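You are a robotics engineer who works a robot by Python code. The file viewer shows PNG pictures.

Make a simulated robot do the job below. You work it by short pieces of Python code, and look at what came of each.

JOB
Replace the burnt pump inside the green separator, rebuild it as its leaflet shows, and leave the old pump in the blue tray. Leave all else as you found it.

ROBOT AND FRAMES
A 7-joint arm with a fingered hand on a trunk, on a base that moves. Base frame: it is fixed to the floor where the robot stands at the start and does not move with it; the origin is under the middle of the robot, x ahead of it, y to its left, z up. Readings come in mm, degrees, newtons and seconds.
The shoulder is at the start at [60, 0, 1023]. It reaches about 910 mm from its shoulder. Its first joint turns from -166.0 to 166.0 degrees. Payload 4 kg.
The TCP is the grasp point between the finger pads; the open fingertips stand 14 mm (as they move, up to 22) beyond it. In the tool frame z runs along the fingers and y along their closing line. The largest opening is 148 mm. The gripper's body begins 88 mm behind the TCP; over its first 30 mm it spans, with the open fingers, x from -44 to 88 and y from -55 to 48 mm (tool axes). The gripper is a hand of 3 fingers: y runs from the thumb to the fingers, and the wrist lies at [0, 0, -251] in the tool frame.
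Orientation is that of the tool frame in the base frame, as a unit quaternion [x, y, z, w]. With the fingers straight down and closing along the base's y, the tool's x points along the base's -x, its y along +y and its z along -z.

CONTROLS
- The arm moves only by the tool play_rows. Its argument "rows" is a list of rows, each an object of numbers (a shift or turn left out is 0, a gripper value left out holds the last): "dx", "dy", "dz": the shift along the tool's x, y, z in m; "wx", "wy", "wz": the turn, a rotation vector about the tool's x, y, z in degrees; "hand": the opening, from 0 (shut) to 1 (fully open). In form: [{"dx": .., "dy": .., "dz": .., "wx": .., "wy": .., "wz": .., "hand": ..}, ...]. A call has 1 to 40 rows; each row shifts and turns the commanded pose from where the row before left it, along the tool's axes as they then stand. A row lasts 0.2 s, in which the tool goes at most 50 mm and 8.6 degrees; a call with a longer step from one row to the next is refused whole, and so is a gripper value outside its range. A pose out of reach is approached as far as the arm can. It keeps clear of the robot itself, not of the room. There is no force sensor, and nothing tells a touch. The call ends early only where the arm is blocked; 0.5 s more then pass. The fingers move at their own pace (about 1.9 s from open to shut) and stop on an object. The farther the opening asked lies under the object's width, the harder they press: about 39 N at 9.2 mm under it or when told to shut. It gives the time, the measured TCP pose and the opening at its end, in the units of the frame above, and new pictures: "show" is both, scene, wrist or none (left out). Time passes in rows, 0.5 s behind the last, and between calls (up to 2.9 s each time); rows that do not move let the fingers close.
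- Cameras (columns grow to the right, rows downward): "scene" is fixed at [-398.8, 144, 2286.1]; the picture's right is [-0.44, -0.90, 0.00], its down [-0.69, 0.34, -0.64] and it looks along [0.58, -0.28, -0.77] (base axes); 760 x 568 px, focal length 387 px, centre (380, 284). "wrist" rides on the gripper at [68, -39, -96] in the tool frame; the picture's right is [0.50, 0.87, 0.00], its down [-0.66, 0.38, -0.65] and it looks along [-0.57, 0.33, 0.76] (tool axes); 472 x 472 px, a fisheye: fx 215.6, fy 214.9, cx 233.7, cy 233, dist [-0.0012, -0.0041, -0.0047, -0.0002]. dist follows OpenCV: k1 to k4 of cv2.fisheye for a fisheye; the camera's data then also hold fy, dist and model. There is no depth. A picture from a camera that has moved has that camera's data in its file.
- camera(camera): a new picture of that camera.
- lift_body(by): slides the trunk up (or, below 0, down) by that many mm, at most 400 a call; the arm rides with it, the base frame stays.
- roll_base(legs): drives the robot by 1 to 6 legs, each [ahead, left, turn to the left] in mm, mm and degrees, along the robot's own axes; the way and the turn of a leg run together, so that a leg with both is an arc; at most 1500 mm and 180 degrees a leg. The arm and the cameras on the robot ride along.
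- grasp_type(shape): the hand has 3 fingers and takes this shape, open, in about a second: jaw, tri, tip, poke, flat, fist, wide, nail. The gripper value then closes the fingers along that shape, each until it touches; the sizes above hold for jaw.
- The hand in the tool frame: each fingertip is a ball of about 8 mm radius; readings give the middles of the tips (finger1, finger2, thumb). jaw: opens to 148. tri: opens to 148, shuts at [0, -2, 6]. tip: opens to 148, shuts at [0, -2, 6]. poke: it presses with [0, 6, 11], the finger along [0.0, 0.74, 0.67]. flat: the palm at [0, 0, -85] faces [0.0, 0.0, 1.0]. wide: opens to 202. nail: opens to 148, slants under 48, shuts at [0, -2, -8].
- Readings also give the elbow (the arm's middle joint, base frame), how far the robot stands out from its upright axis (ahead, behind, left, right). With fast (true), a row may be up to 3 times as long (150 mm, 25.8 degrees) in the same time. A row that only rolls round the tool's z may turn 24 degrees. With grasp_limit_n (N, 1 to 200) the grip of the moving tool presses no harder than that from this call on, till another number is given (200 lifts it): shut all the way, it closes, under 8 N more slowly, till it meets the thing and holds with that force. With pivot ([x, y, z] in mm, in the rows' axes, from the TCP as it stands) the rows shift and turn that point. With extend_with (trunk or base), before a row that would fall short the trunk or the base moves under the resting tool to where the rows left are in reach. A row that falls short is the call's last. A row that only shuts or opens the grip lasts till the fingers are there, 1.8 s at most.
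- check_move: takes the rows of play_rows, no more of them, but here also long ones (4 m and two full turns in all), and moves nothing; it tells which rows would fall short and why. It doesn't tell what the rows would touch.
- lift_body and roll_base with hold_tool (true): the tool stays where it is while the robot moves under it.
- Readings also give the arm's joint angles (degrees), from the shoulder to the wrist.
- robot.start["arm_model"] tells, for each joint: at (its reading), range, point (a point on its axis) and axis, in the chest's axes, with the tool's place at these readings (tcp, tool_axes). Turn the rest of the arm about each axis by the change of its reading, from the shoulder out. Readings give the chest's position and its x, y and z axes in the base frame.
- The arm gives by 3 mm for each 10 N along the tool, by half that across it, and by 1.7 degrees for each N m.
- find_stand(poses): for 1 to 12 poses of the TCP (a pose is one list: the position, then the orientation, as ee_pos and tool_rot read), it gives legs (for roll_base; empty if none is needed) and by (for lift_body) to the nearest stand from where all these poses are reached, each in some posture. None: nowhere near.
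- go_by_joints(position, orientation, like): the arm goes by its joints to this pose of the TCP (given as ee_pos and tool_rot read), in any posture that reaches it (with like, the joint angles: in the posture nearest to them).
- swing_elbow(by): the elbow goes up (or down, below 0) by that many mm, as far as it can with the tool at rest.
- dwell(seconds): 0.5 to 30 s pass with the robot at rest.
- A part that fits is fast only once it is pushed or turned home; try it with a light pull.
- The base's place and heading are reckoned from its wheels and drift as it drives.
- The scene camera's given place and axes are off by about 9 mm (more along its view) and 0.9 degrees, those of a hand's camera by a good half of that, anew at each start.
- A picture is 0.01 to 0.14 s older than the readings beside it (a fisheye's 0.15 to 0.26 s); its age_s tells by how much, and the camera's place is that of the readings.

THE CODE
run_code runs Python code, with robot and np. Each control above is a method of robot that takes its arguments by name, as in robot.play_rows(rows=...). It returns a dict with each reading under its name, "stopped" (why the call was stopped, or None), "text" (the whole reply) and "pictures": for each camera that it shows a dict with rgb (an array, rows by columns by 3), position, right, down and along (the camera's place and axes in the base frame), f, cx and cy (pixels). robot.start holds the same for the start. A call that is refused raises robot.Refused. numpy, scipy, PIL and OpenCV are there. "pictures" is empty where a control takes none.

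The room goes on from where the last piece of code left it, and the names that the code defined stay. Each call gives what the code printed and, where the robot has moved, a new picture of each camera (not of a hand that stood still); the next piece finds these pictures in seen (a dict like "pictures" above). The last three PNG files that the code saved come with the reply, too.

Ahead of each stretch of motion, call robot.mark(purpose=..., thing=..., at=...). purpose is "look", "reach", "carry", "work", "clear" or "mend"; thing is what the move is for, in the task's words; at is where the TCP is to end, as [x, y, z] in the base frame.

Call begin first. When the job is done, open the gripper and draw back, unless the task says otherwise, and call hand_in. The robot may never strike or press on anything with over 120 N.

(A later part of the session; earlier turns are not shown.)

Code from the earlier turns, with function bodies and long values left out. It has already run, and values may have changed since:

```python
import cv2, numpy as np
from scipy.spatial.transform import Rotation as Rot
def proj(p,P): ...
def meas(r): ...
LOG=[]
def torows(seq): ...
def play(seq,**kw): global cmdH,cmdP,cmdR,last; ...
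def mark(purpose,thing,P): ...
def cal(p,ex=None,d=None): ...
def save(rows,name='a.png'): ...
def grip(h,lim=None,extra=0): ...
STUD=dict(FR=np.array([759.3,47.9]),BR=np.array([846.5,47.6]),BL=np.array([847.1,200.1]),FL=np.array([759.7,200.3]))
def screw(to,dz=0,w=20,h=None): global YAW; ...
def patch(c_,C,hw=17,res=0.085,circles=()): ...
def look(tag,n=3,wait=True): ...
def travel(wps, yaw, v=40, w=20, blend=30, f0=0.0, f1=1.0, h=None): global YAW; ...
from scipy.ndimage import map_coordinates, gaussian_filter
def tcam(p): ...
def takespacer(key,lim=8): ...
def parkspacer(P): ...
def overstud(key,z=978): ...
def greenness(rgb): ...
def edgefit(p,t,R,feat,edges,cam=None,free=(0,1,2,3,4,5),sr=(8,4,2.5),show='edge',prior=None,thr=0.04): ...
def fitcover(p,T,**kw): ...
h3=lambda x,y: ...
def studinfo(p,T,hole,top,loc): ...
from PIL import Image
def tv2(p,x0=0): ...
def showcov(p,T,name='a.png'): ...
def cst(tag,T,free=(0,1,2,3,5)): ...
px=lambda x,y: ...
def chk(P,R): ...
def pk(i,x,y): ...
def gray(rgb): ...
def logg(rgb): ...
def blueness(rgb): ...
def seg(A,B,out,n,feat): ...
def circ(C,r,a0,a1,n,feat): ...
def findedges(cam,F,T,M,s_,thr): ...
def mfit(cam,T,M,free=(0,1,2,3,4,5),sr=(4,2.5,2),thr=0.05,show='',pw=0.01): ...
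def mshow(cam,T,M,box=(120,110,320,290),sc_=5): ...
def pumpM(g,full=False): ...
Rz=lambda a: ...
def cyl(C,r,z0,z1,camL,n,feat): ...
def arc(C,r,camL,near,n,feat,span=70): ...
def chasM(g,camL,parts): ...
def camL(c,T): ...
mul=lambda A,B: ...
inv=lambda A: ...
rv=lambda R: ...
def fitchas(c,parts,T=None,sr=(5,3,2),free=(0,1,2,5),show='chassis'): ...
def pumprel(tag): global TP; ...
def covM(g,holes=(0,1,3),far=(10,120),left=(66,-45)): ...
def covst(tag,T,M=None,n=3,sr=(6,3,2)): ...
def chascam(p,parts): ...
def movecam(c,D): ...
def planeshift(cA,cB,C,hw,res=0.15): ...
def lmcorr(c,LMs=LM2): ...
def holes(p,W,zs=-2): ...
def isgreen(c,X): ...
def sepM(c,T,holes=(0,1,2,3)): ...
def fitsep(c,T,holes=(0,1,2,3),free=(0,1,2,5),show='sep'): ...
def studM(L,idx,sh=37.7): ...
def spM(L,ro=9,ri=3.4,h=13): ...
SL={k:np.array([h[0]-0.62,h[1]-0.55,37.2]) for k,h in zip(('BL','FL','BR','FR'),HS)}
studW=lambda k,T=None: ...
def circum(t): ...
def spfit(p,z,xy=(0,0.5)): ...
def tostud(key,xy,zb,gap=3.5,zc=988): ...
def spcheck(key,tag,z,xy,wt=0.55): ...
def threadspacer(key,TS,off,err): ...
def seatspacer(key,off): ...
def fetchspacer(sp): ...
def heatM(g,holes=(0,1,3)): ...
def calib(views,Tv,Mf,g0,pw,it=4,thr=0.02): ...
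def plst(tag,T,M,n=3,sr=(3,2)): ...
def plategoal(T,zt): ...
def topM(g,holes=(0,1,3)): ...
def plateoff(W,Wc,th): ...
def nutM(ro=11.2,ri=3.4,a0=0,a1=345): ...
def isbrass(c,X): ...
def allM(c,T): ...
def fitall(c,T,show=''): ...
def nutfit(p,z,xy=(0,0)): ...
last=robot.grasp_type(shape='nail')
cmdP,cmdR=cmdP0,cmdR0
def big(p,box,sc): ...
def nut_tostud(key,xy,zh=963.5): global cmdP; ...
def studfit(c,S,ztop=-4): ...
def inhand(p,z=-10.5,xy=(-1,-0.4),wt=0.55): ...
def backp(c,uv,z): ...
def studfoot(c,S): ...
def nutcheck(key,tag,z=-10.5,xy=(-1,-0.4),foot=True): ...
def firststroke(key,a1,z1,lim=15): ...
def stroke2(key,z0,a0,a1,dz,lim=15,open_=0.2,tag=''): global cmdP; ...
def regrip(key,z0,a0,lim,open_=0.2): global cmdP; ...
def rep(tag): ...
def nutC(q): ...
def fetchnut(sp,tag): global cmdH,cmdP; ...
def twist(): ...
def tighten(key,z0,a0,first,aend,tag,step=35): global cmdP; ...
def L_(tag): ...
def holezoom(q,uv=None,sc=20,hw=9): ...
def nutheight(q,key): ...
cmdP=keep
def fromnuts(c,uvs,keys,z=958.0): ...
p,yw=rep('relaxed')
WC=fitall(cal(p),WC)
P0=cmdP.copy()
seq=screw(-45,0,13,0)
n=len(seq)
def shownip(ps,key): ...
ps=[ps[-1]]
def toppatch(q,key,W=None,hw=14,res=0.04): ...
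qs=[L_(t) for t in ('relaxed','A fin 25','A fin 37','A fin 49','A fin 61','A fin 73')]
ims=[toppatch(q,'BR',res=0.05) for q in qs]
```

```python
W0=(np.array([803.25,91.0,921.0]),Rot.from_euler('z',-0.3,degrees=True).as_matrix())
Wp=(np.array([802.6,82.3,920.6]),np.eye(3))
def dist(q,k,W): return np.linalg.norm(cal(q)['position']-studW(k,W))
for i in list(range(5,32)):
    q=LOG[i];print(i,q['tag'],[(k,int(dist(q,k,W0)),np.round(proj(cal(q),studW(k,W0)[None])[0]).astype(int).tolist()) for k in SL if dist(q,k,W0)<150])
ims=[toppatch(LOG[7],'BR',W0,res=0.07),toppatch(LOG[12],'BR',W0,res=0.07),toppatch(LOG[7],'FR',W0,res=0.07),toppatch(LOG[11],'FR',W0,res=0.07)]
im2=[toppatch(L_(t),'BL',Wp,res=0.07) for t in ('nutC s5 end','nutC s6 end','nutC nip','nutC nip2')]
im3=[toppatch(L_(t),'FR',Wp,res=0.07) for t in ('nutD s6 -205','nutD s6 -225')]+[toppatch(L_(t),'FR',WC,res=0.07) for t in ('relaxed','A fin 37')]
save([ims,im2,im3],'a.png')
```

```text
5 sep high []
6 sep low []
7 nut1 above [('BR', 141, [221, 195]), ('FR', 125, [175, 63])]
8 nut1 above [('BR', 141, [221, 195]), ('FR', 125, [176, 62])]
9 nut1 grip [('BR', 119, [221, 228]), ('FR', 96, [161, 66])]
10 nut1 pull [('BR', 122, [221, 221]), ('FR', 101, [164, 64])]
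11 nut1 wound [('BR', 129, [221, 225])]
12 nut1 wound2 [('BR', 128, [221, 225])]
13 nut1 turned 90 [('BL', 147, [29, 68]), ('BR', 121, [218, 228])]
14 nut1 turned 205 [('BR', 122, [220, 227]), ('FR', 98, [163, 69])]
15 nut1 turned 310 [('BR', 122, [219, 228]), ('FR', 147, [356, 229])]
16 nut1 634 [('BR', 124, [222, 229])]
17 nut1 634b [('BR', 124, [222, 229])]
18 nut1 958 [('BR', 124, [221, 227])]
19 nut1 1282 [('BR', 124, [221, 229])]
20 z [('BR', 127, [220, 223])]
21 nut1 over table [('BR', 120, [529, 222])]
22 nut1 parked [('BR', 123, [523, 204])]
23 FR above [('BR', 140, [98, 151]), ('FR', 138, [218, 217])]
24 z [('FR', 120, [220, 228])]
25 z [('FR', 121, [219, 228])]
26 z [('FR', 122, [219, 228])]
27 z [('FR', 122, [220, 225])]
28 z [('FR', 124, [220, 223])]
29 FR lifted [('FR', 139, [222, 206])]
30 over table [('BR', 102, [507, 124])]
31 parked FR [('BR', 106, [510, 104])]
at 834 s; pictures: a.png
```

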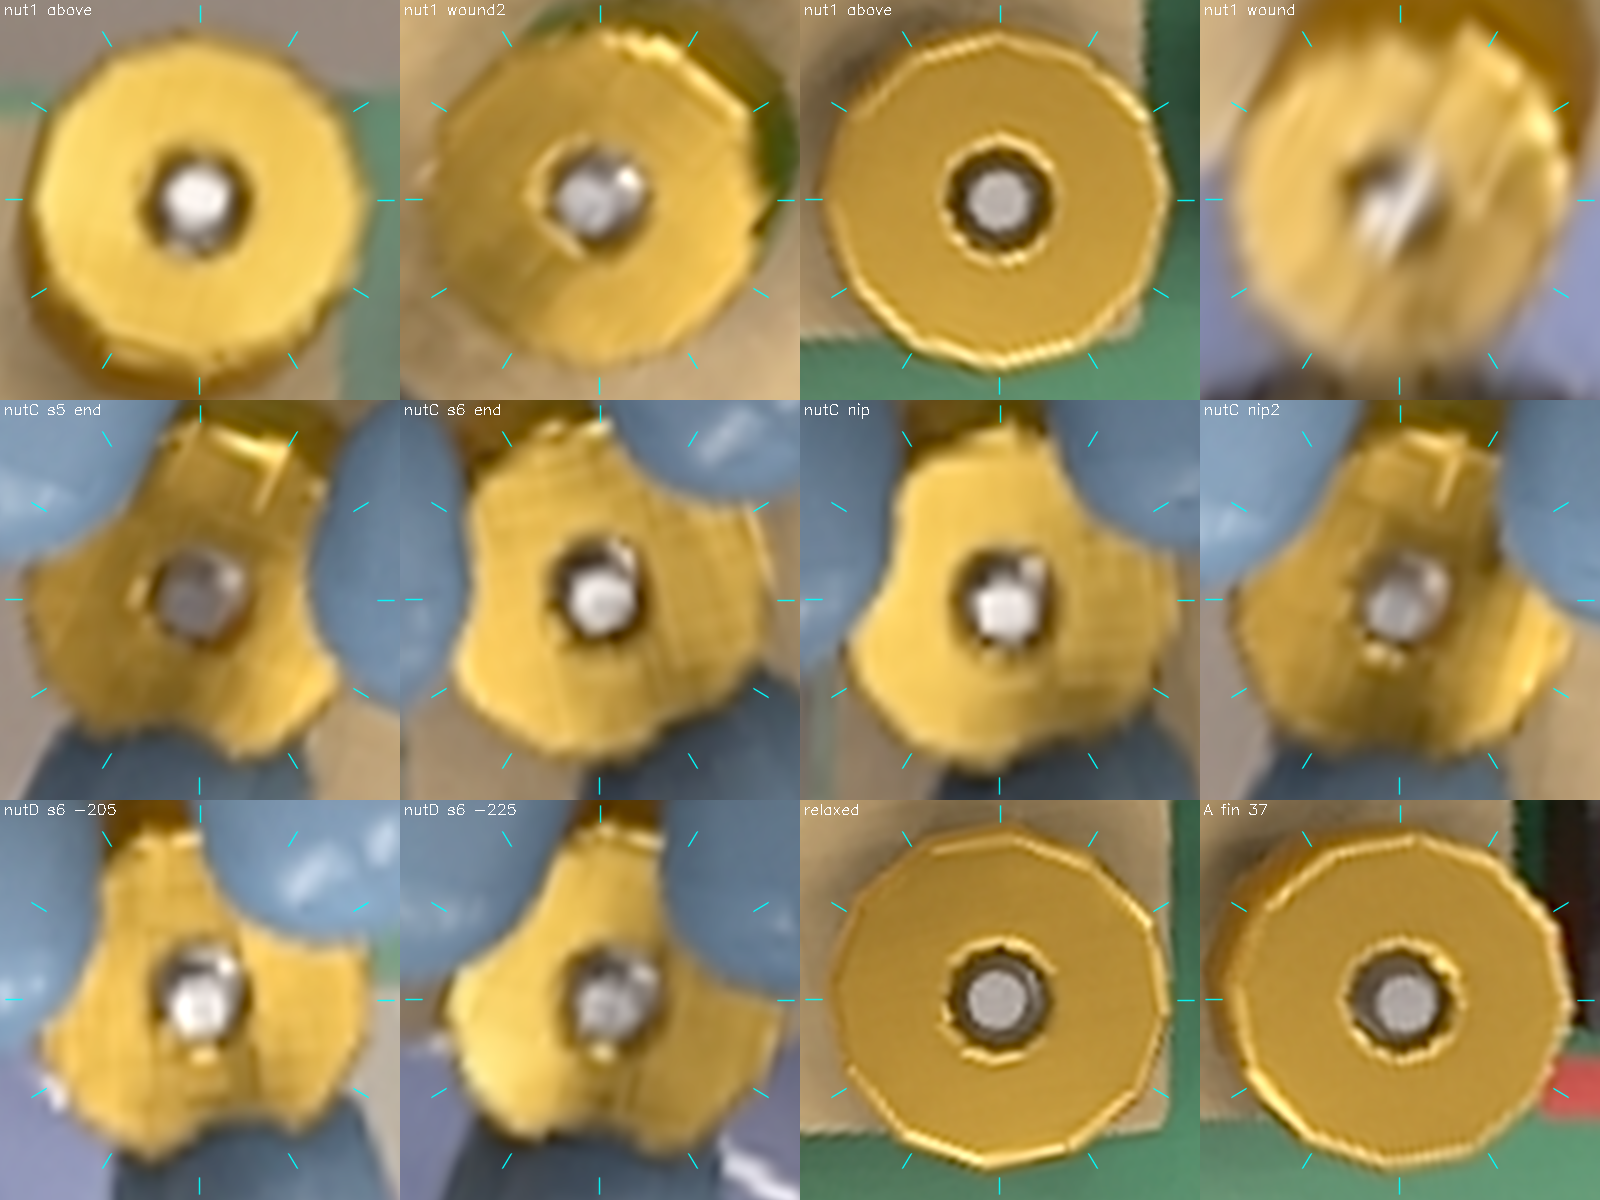

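```python
def gonut(key,yaw,xy,z=950.0,purpose='reach'):
    global cmdP
    mark('clear','thumb nut',(cmdP[0],cmdP[1],970));play([(cmdP,cmdR,0.27)],grasp_limit_n=28)
    STUD[key]=np.array(xy);G=np.array([*xy,z]);mark(purpose,'thumb nut',G);a_=cmdP.copy()
    seq=travel([(*a_[:2],978),(*xy,978),(*xy,957)],yaw,v=30,w=7,blend=10,f0=0.15,f1=0.85,h=0.27)
    seq+=[(G+[0,0,2],seq[-1][1],0.27),(G,seq[-1][1],0.27)]
    play(seq);grip(0,28)
    p,yw=rep(key+' fin 0');c=cal(p);S=studW(key,fitall(c,WC));print('stud-hand',np.round(S-(c['P']+meas(last)[0])/2,1),'circ',circum(last['fingertips']),'h',round(nutheight(p,key),2))
    return p
WC=(np.array([801.2,78.2,920.7]),Rot.from_euler('z',-0.12,degrees=True).as_matrix())
S=studW('BL');print(S)
p=gonut('BL',-80,(S[0]-0.7,S[1]+1.0),949.8)
save([[toppatch(p,'BL',res=0.05),big(p,(185,190,255,260),8)]],'a.png')
```

```text
[844.5 188.2 957.9]
t 835.0 P [843.8  35.2 949.1] err [ 0.   0.8 -0.9] rot err [-0.19, -0.13, 0.05] w 45.7 q [82.9, 43.0, 97.0, 120.4, -45.4, 72.7, 36.3] chestz 1023.2 stopped None
t 837.3 P [843.8 190.5 947.8] err [ 0.   1.2 -2. ] rot err [-0.32, 0.02, -0.12] w 39.1 q [57.0, 37.2, 93.0, 119.6, -40.6, 68.7, 44.2] chestz 1023.0 stopped None
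t 838.8 P [844.1 190.8 947.4] err [ 0.3  1.5 -2.4] rot err [-0.41, -0.06, -0.12] w 18.4 q [56.9, 37.2, 92.9, 119.6, -40.7, 68.6, 44.3] chestz 1022.9 stopped None
tips [[12.7, 6.1, -10.2], [-13.6, 8.6, -9.2], [-0.2, -16.2, -8.9]] r [14.1 16.1 16.2] mid [-0.4 -0.5 -9.4]
   BL fin 0 sep [802.   79.2 919.9] 0.13 n 94 hand [844.1 190.5 947. ] ray [-2.6  0.8 -9. ] [[12.5, 4.8, -9.9], [-14.3, 7.9, -10.0], [-0.2, -16.2, -8.9]]
stud-hand [ 1.  -1.2 10.2] circ [-1.7 -0.9] h 0.33
at 839 s; pictures: scene, wrist, a.png
```

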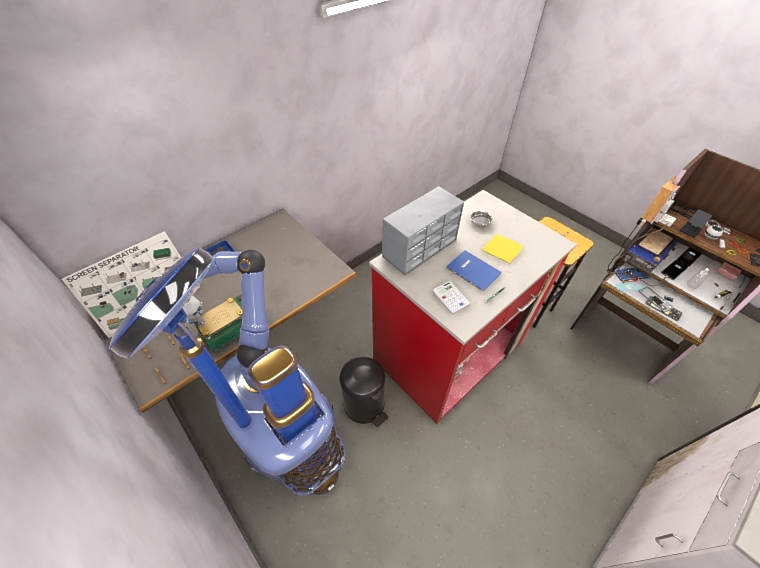

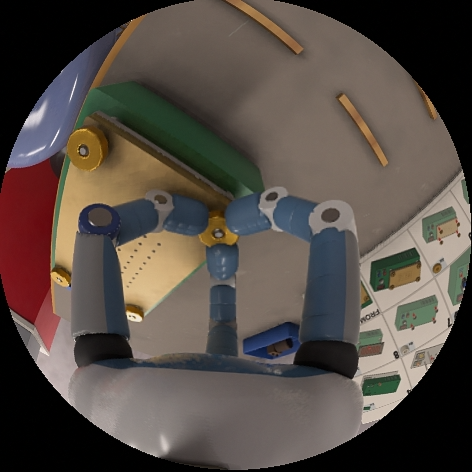

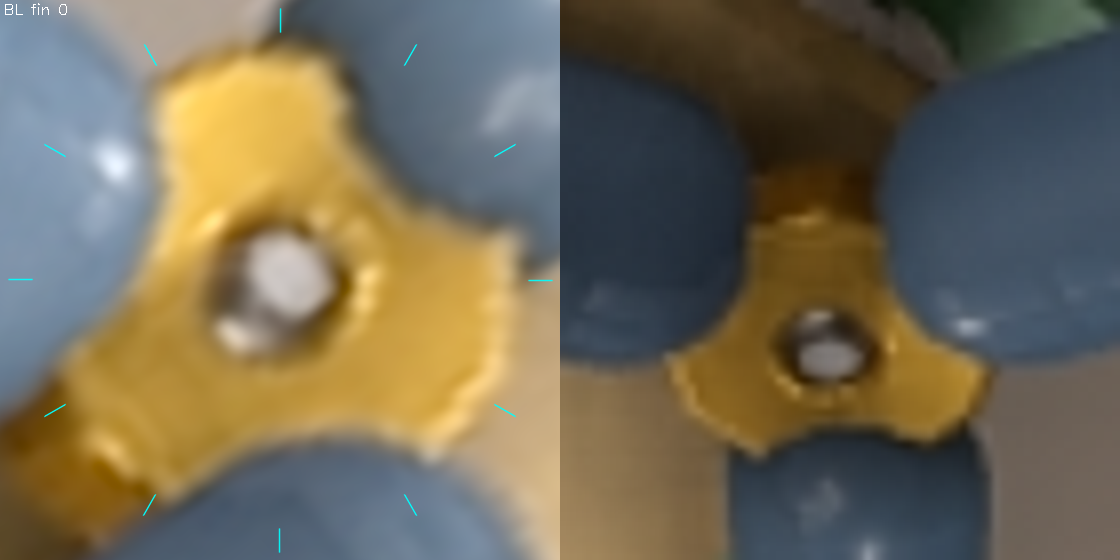

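```python
G=cmdP+[0.6,-0.8,2.4];mark('work','thumb nut',G)
play([(cmdP,cmdR,0.2),(G,cmdR,0.2),(G,cmdR,0.2),(G,cmdR,0)],grasp_limit_n=28)
def state(key,tag):
    p,yw=rep(tag);c=cal(p);S=studW(key,fitall(c,WC));print('   stud-hand',np.round(S-(c['P']+meas(last)[0])/2,1),'circ',circum(last['fingertips']),'twist',round(twist(),1),'r',np.hypot(*np.array(last['fingertips'])[:,:2].T));return p
p=state('BL','BL fin 0b')
save([[toppatch(p,'BL',res=0.05),big(p,(185,190,255,260),8)]],'a.png')
```

```text
t 842.0 P [843.6 188.3 952.4] err [-0.7 -0.1  0.2] rot err [-0.32, 0.02, -0.22] w 19.9 q [57.5, 37.1, 93.5, 119.3, -40.3, 69.2, 43.8] chestz 1023.0 stopped None
   BL fin 0b sep [801.3  79.  921.1] -0.02 n 105 hand [843.7 188.2 952.1] ray [ 2.5 -0.7 -9. ] [[16.1, 9.2, -9.4], [-13.9, 9.0, -7.9], [0.1, -17.0, -9.3]]
   stud-hand [0.8 0.9 6. ] circ [1.2 0.3] twist 0.4 r [18.5 16.6 17. ]
at 843 s; pictures: scene, wrist, a.png
```

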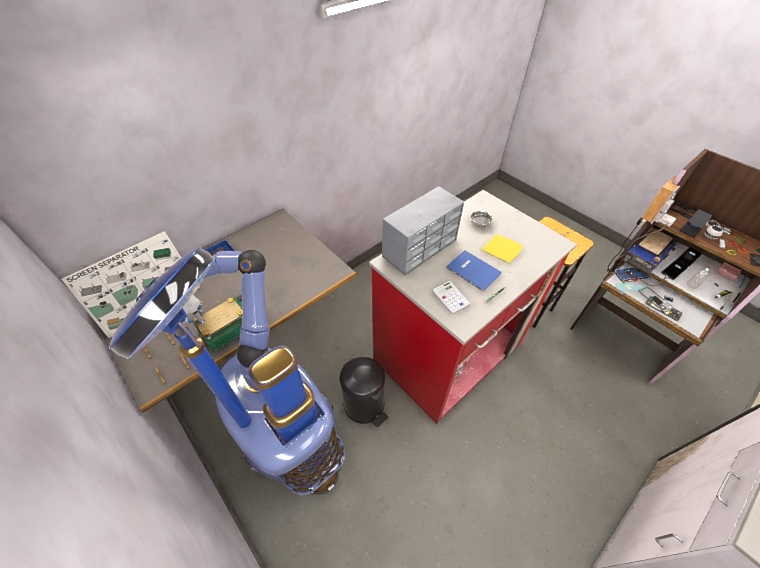

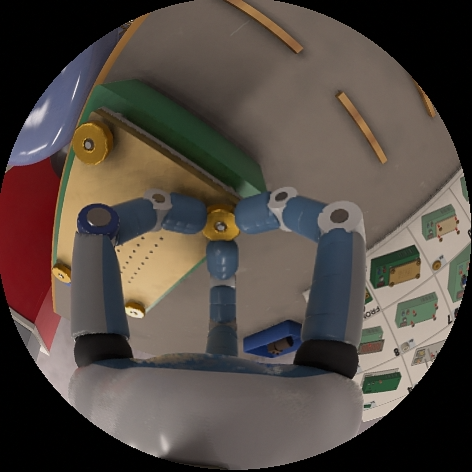

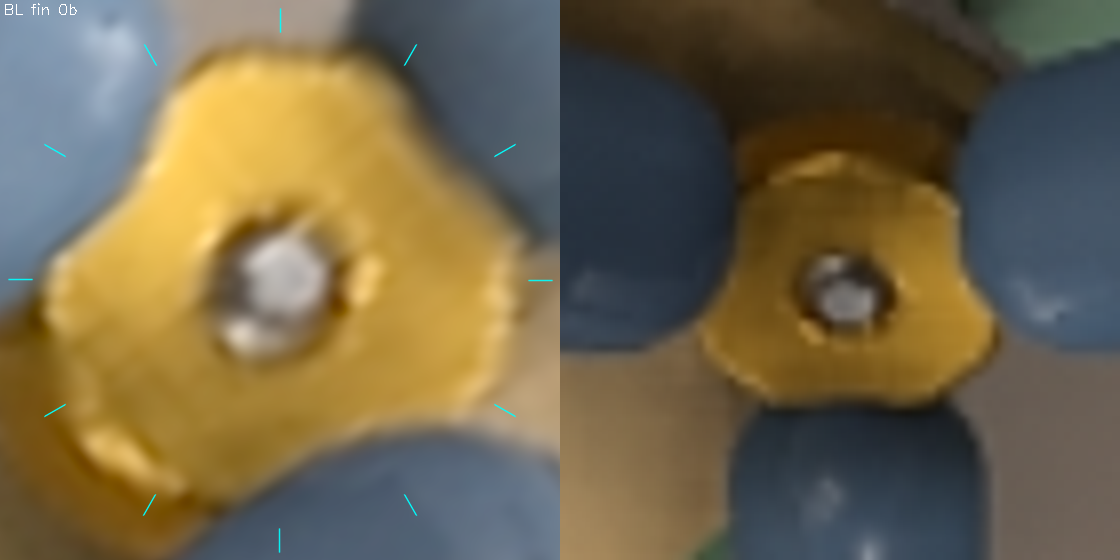

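```python
def nip(to,d=(0,0,0),w=13):
    P0=cmdP.copy();seq=screw(to,0,w,0);n=len(seq);play([(P0+np.array(d)*(i+1)/n,R,0) for i,(P,R,h) in enumerate(seq)])
ps=[p];nip(-105,(0.3,0.4,-0.9));ps.append(state('BL','BL fin 25'))
if twist()>-16: nip(-116);ps.append(state('BL','BL fin 36'))
save([[toppatch(q,'BL',res=0.05) for q in ps]],'a.png')
```

```text
t 843.6 P [842.4 188.3 951.3] err [-2.3 -0.6 -0. ] rot err [-0.06, 0.1, 0.76] w 19.1 q [58.0, 31.1, 89.9, 119.2, -34.6, 65.4, 62.2] chestz 1021.7 stopped None
   BL fin 25 sep [801.3  78.7 920.5] 0.15 n 101 hand [843.4 187.4 951.6] ray [ 0.7 -1.8 -9. ] [[17.8, 4.8, -9.2], [-10.6, 12.0, -9.6], [0.3, -17.8, -7.8]]
   stud-hand [1.2 1.1 6.2] circ [ 1.3 -0.5] twist -14.2 r [18.4 16.  17.8]
t 844.8 P [844.7 188.8 951.7] err [ 0.  -0.1  0.4] rot err [-0.25, 0.27, 0.64] w 18.5 q [57.5, 28.3, 87.9, 119.0, -31.9, 64.1, 70.8] chestz 1021.5 stopped None
   BL fin 36 sep [801.6  77.6 919.8] 0.12 n 89 hand [844.6 188.5 952. ] ray [ 2.3 -1.  -9. ] [[16.7, 4.5, -8.8], [-13.0, 10.8, -7.7], [0.3, -17.8, -7.8]]
   stud-hand [-0.2 -0.8  5.1] circ [ 0.1 -0.5] twist -12.0 r [17.3 16.9 17.8]
at 845 s; pictures: scene, wrist, a.png
```

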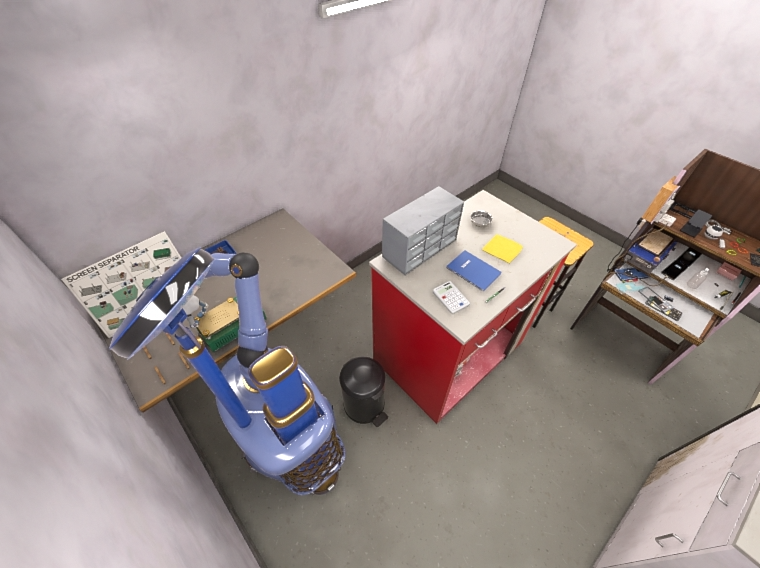

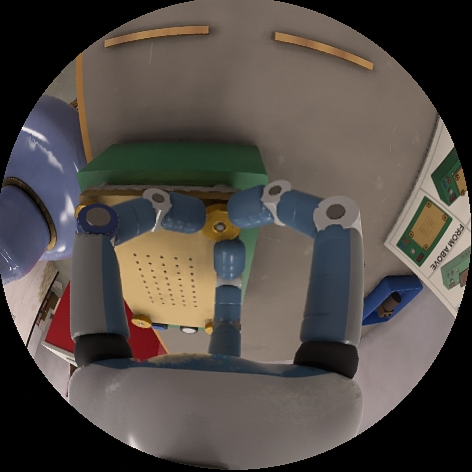

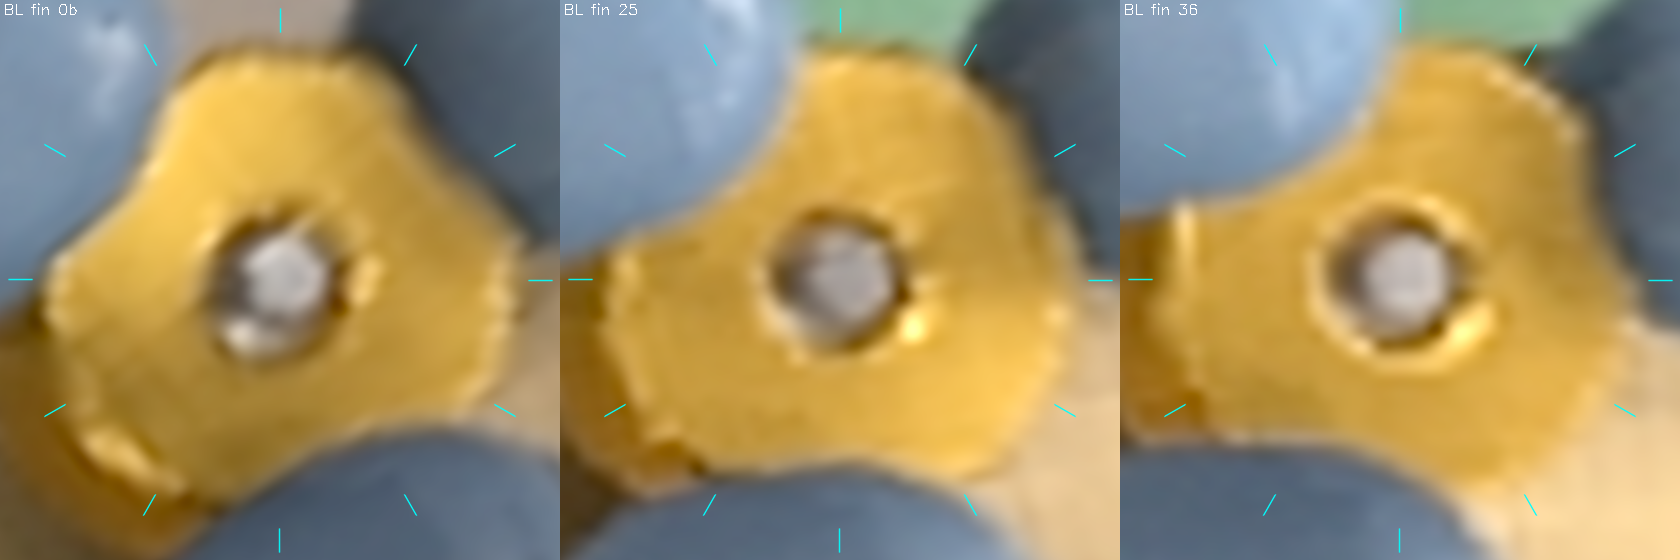

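```python
S=studW('FL');print(S)
p=gonut('FL',-100,(S[0]-0.4,S[1]+0.4),951.6);print(twist(),np.hypot(*np.array(last['fingertips'])[:,:2].T))
save([[toppatch(p,'FL',res=0.05),big(p,(185,190,255,260),8)]],'a.png')
```

```text
[757.1 188.4 957.9]
t 846.7 P [846.2 189.3 951.1] err [ 1.5  0.4 -0.2] rot err [-0.3, 0.12, -0.09] w 39.4 q [57.1, 28.3, 87.4, 118.9, -32.0, 63.8, 71.5] chestz 1022.7 stopped None
t 848.5 P [757.  190.5 950.2] err [ 0.2  1.6 -1.4] rot err [-0.22, 0.13, -0.11] w 39.7 q [77.3, 31.6, 113.9, 134.1, -32.2, 64.1, 65.6] chestz 1022.7 stopped None
t 850.1 P [757.3 190.6 950.2] err [ 0.6  1.7 -1.4] rot err [-0.09, 0.35, -0.02] w 20.2 q [77.3, 31.6, 113.8, 134.0, -32.2, 64.1, 65.5] chestz 1022.7 stopped None
tips [[13.7, 7.6, -9.1], [-14.9, 8.5, -8.7], [-0.4, -17.2, -9.1]] r [15.7 17.2 17.2] mid [-0.5 -0.4 -9. ]
   FL fin 0 sep [799.8  80.5 920.1] -0.0 n 79 hand [757.2 190.3 950.2] ray [ 1.  -1.8 -9. ] [[13.7, 7.6, -9.1], [-14.9, 8.5, -8.7], [-0.4, -17.2, -9.1]]
stud-hand [-1.7  0.2  7.1] circ [-0.9 -0.5] h 0.73
-1.8024192380032582 [15.7 17.2 17.2]
at 851 s; pictures: scene, wrist, a.png
```

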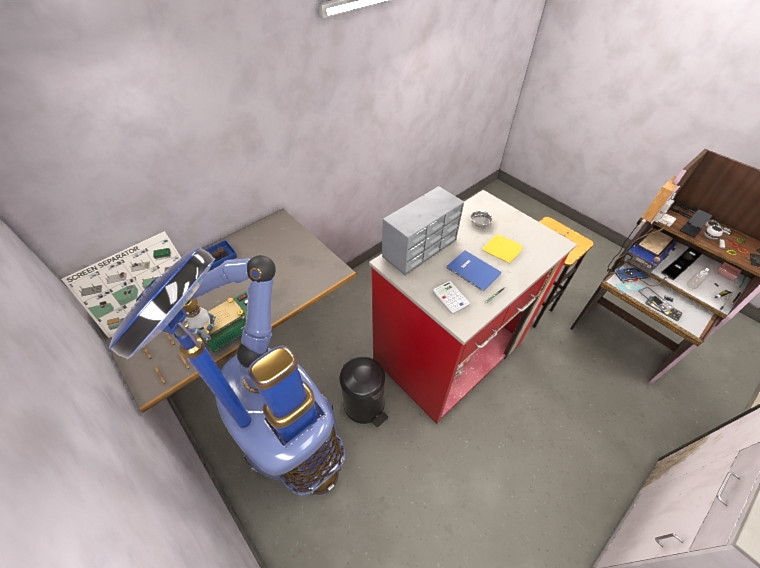

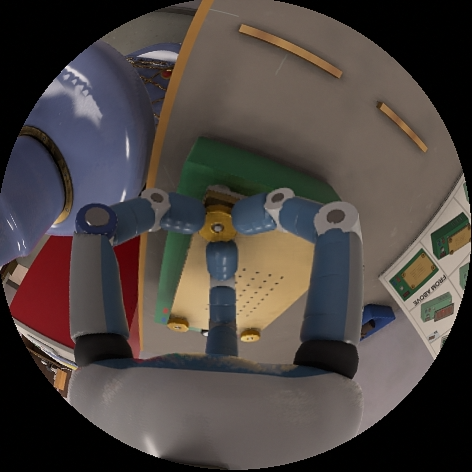

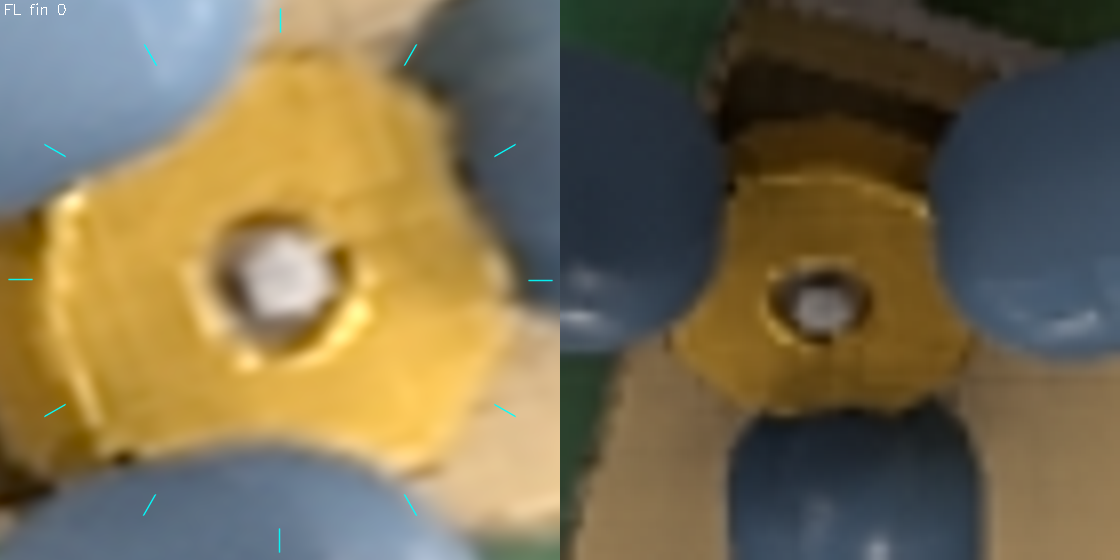

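```python
ps=[p];mark('work','thumb nut',cmdP);nip(-125,(-0.8,0,0));ps.append(state('FL','FL fin 25'))
if twist()>-16: nip(-135);ps.append(state('FL','FL fin 35'))
save([[toppatch(q,'FL',res=0.05) for q in ps]],'a.png')
```

```text
t 851.7 P [757.2 188.3 951.5] err [ 1.3 -0.5 -0.1] rot err [-0.22, 0.29, 0.5] w 18.3 q [83.5, 25.7, 116.1, 134.1, -26.4, 60.9, 83.2] chestz 1022.7 stopped None
   FL fin 25 sep [800.8  79.2 920.8] -0.54 n 93 hand [757.1 188.3 951.5] ray [ 2.2 -1.2 -9. ] [[16.2, 4.7, -8.9], [-12.3, 12.9, -8.1], [-0.4, -17.2, -9.1]]
   stud-hand [0.3 1.3 6.5] circ [-0.5  0.1] twist -16.1 r [16.9 17.8 17.2]
at 852 s; pictures: scene, wrist, a.png
```

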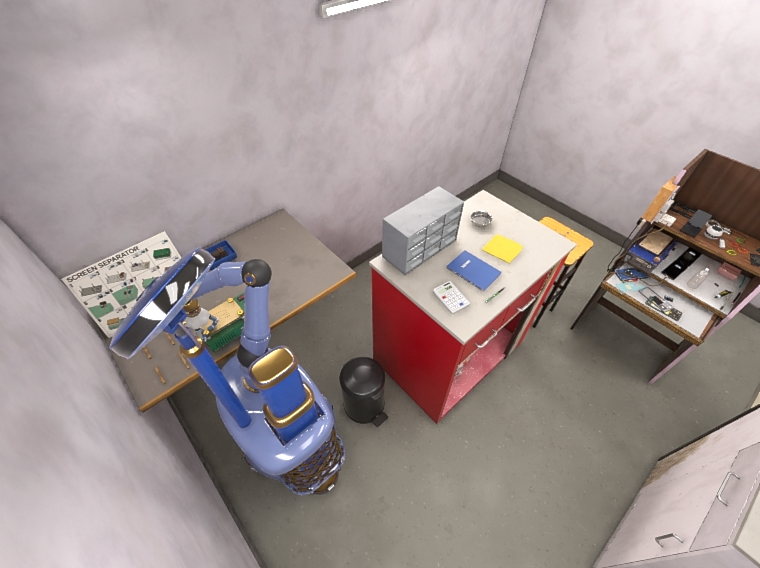

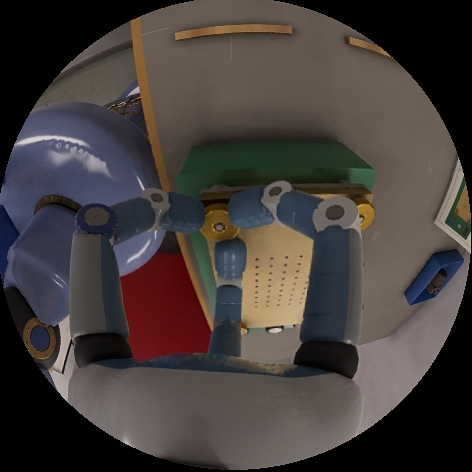

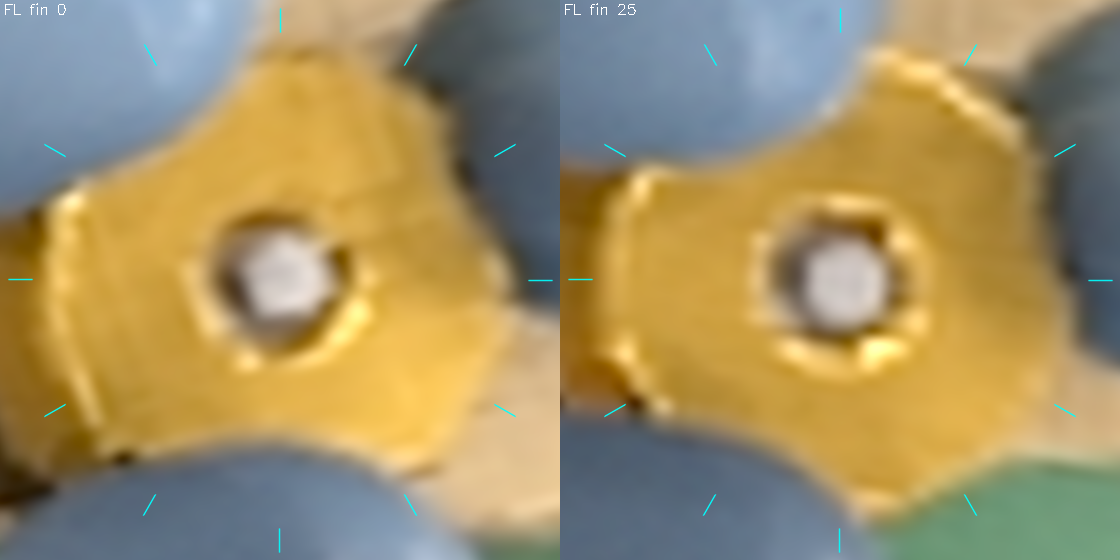

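```python
S=studW('FR');print(S)
p=gonut('FR',-120,(S[0]-0.5,S[1]-0.3),952.0,purpose='mend');print(twist(),np.hypot(*np.array(last['fingertips'])[:,:2].T))
save([[toppatch(p,'FR',res=0.05),big(p,(185,190,255,260),8)]],'a.png')
```

```text
[756.8  36.  957.9]
t 853.6 P [757.5 189.1 951.5] err [ 1.6  0.2 -0.1] rot err [-0.19, 0.18, 0.08] w 40.1 q [83.4, 25.5, 116.0, 134.0, -26.3, 60.8, 83.5] chestz 1022.7 stopped None
t 855.9 P [757.1  36.7 951.8] err [ 0.8  1.  -0.2] rot err [0.04, -0.11, -0.08] w 40.5 q [102.3, 45.9, 115.0, 135.1, -42.7, 73.7, 65.9] chestz 1022.7 stopped None
t 857.7 P [756.8  36.6 952.3] err [0.5 0.9 0.3] rot err [0.04, -0.11, -0.08] w 18.9 q [102.3, 45.9, 115.1, 135.0, -42.6, 73.8, 65.9] chestz 1022.7 stopped None
tips [[14.6, 7.8, -9.3], [-16.5, 8.6, -9.1], [0.4, -17.7, -8.5]] r [16.6 18.6 17.7] mid [-0.5 -0.4 -9. ]
   FR fin 0 sep [800.8  77.8 920.9] -0.12 n 163 hand [756.9  36.7 952.7] ray [ 1.3 -1.4 -9. ] [[14.6, 7.8, -9.3], [-16.5, 8.6, -9.1], [0.4, -17.7, -8.5]]
stud-hand [-0.5 -1.1  5.6] circ [-1.2 -0.1] h 0.1
-1.4735214674041508 [16.6 18.6 17.7]
at 858 s; pictures: scene, wrist, a.png
```

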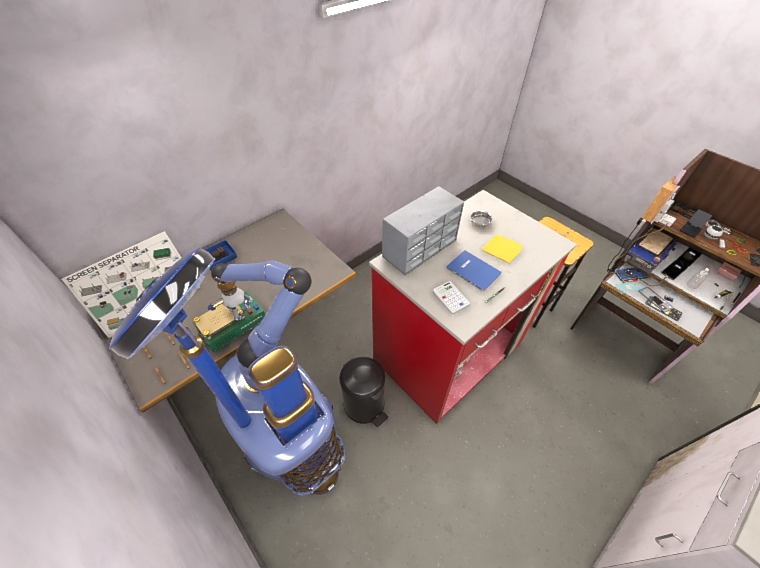

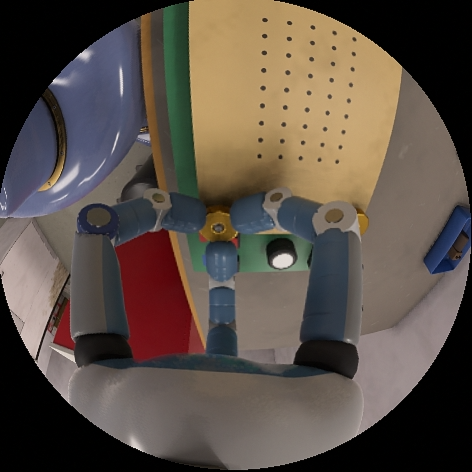

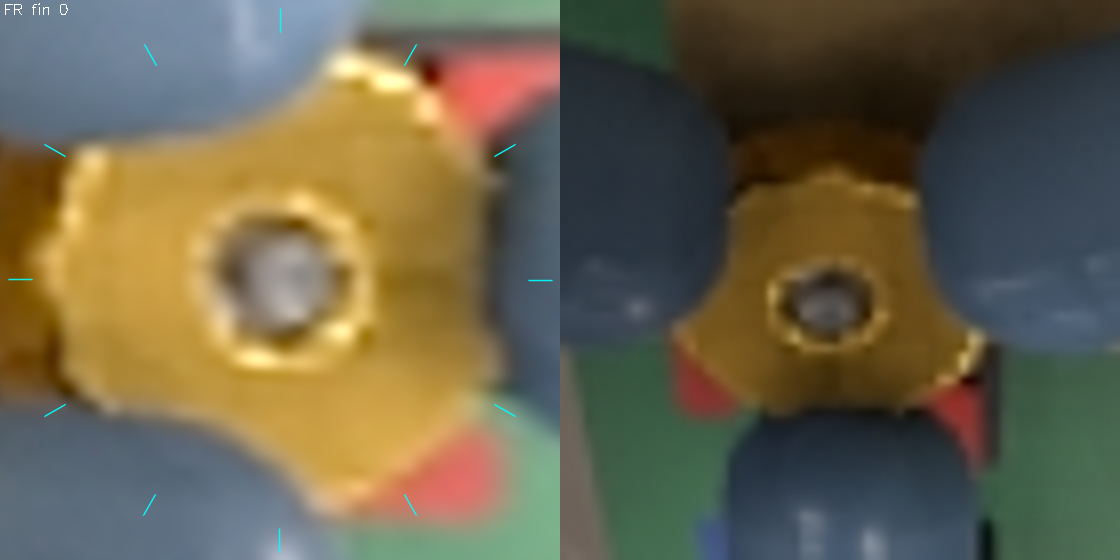

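```python
ps=[p];mark('work','thumb nut',cmdP);nip(-145,(-0.3,-0.7,-1.0));ps.append(state('FR','FR fin 25'))
if twist()>-16: nip(-156);ps.append(state('FR','FR fin 36'))
save([[toppatch(q,'FR',res=0.05) for q in ps]],'a.png')
```

```text
t 859.2 P [756.4  35.4 952. ] err [0.4 0.4 1. ] rot err [-0.3, -0.28, 0.23] w 18.5 q [106.8, 39.5, 115.2, 135.1, -38.3, 69.2, 84.8] chestz 1023.1 stopped None
   FR fin 25 sep [800.8  77.  920.3] 0.03 n 152 hand [756.1  35.3 952.5] ray [ 2.6 -0.7 -9. ] [[17.0, 4.0, -7.9], [-13.0, 14.3, -7.7], [0.4, -16.9, -8.9]]
   stud-hand [ 0.2 -0.7  5.3] circ [-0.8  1.1] twist -18.9 r [17.5 19.3 16.9]
at 860 s; pictures: scene, wrist, a.png
```

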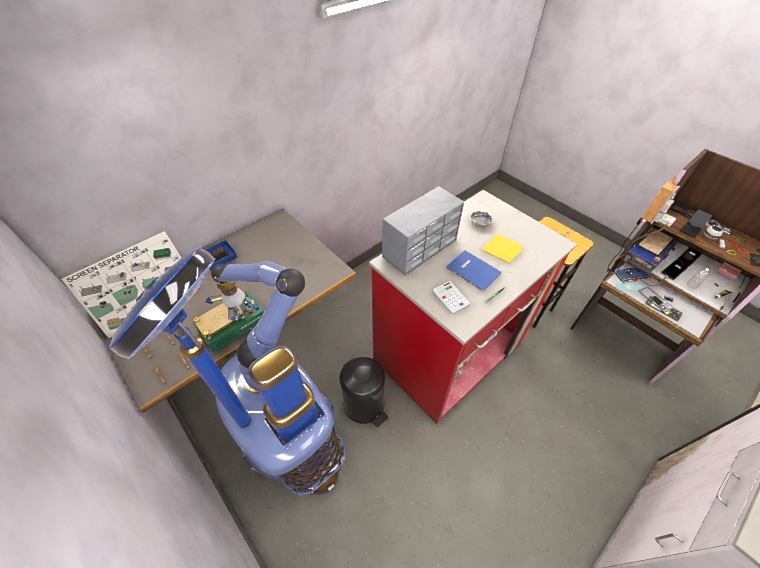

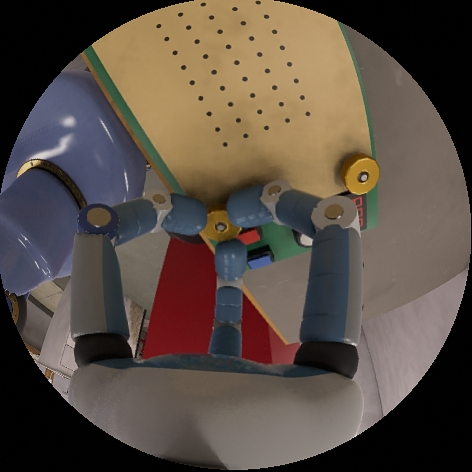

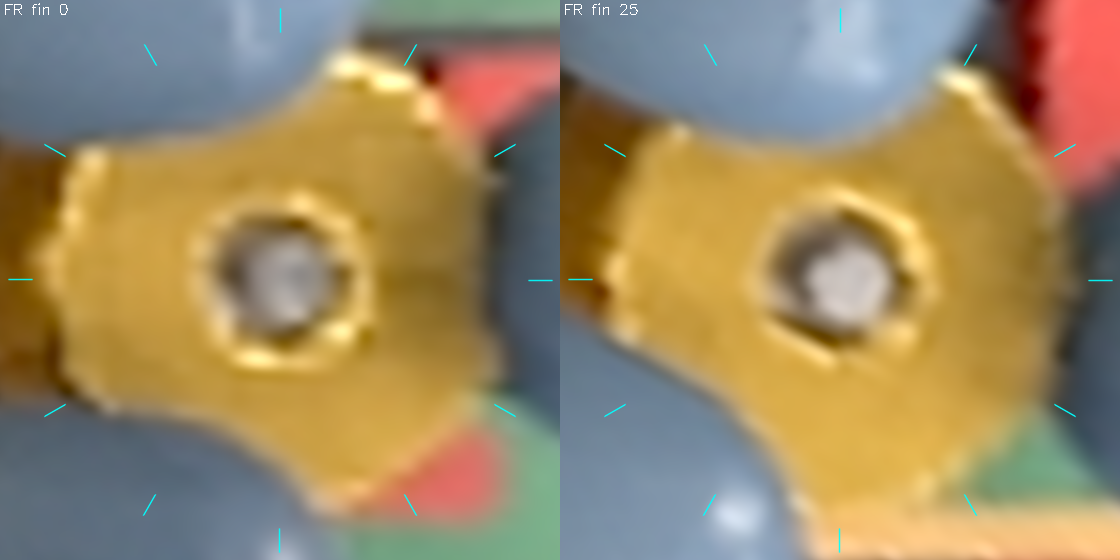

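```python
G=np.array([770,60,1110.]);mark('clear','green separator',G)
play([(cmdP,cmdR,0.27)])
a_=cmdP.copy();keep=cmdP.copy();seq=[(a_+[0,0,10],cmdR,0.27),(a_+[0,0,30],cmdR,0.27)];cmdP=seq[-1][0].copy();cmdH=0.27
seq+=travel([(*a_[:2],1020),G],-75,v=30,w=7.5,blend=20,h=1.0);cmdP=keep
print(robot.check_move(rows=torows(seq))['text'][:200])
play(seq)
p=look('final',5);c=cal(p);Wf=fitall(c,WC,'final');mfit(c,Wf,allM(c,Wf),sr=(2.5,2),thr=0.02,show='6dof')
Image.fromarray(p['rgb']).resize((1416,1416),Image.BICUBIC).save('a.png')
s=robot.camera(camera='scene')['pictures']['scene'];s0=robot.start['pictures']['scene']
save([[np.array(Image.fromarray(x['rgb']).crop((50,190,370,430)).resize((880,660),Image.BICUBIC)) for x in (s0,s)]],'b.png')
```

```text
t 861.3 P [755.8  36.9 950.5] err [-0.2  1.9 -0.5] rot err [-0.23, -0.04, -0.29] w 39.6 q [106.6, 39.3, 114.8, 135.3, -38.4, 68.6, 85.2] chestz 1023.0 stopped None
every row is in reach
fingertips at the last pose, as now bent (base frame): [[725.0, 295.0, 1118.0], [749.0, 253.0, 1118.0], [701.0, 253.0, 1118.0]]
t 864.4 P [ 769.4   58.8 1110.4] err [-0.6 -1.2  0.4] rot err [-0.0, -0.32, 0.07] w 118.7 q [92.0, 47.2, 130.1, 111.1, -35.1, 101.2, 26.2] chestz 1022.9 stopped None
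final 108 / 108 [800.34, 77.08, 922.16] [0.0, 0.0, -0.32] med 0.19
6dof 107 / 107 [800.11, 77.28, 922.46] [-0.56, 0.68, -0.39] med 0.06
at 865 s; pictures: scene, wrist, a.png, b.png
```

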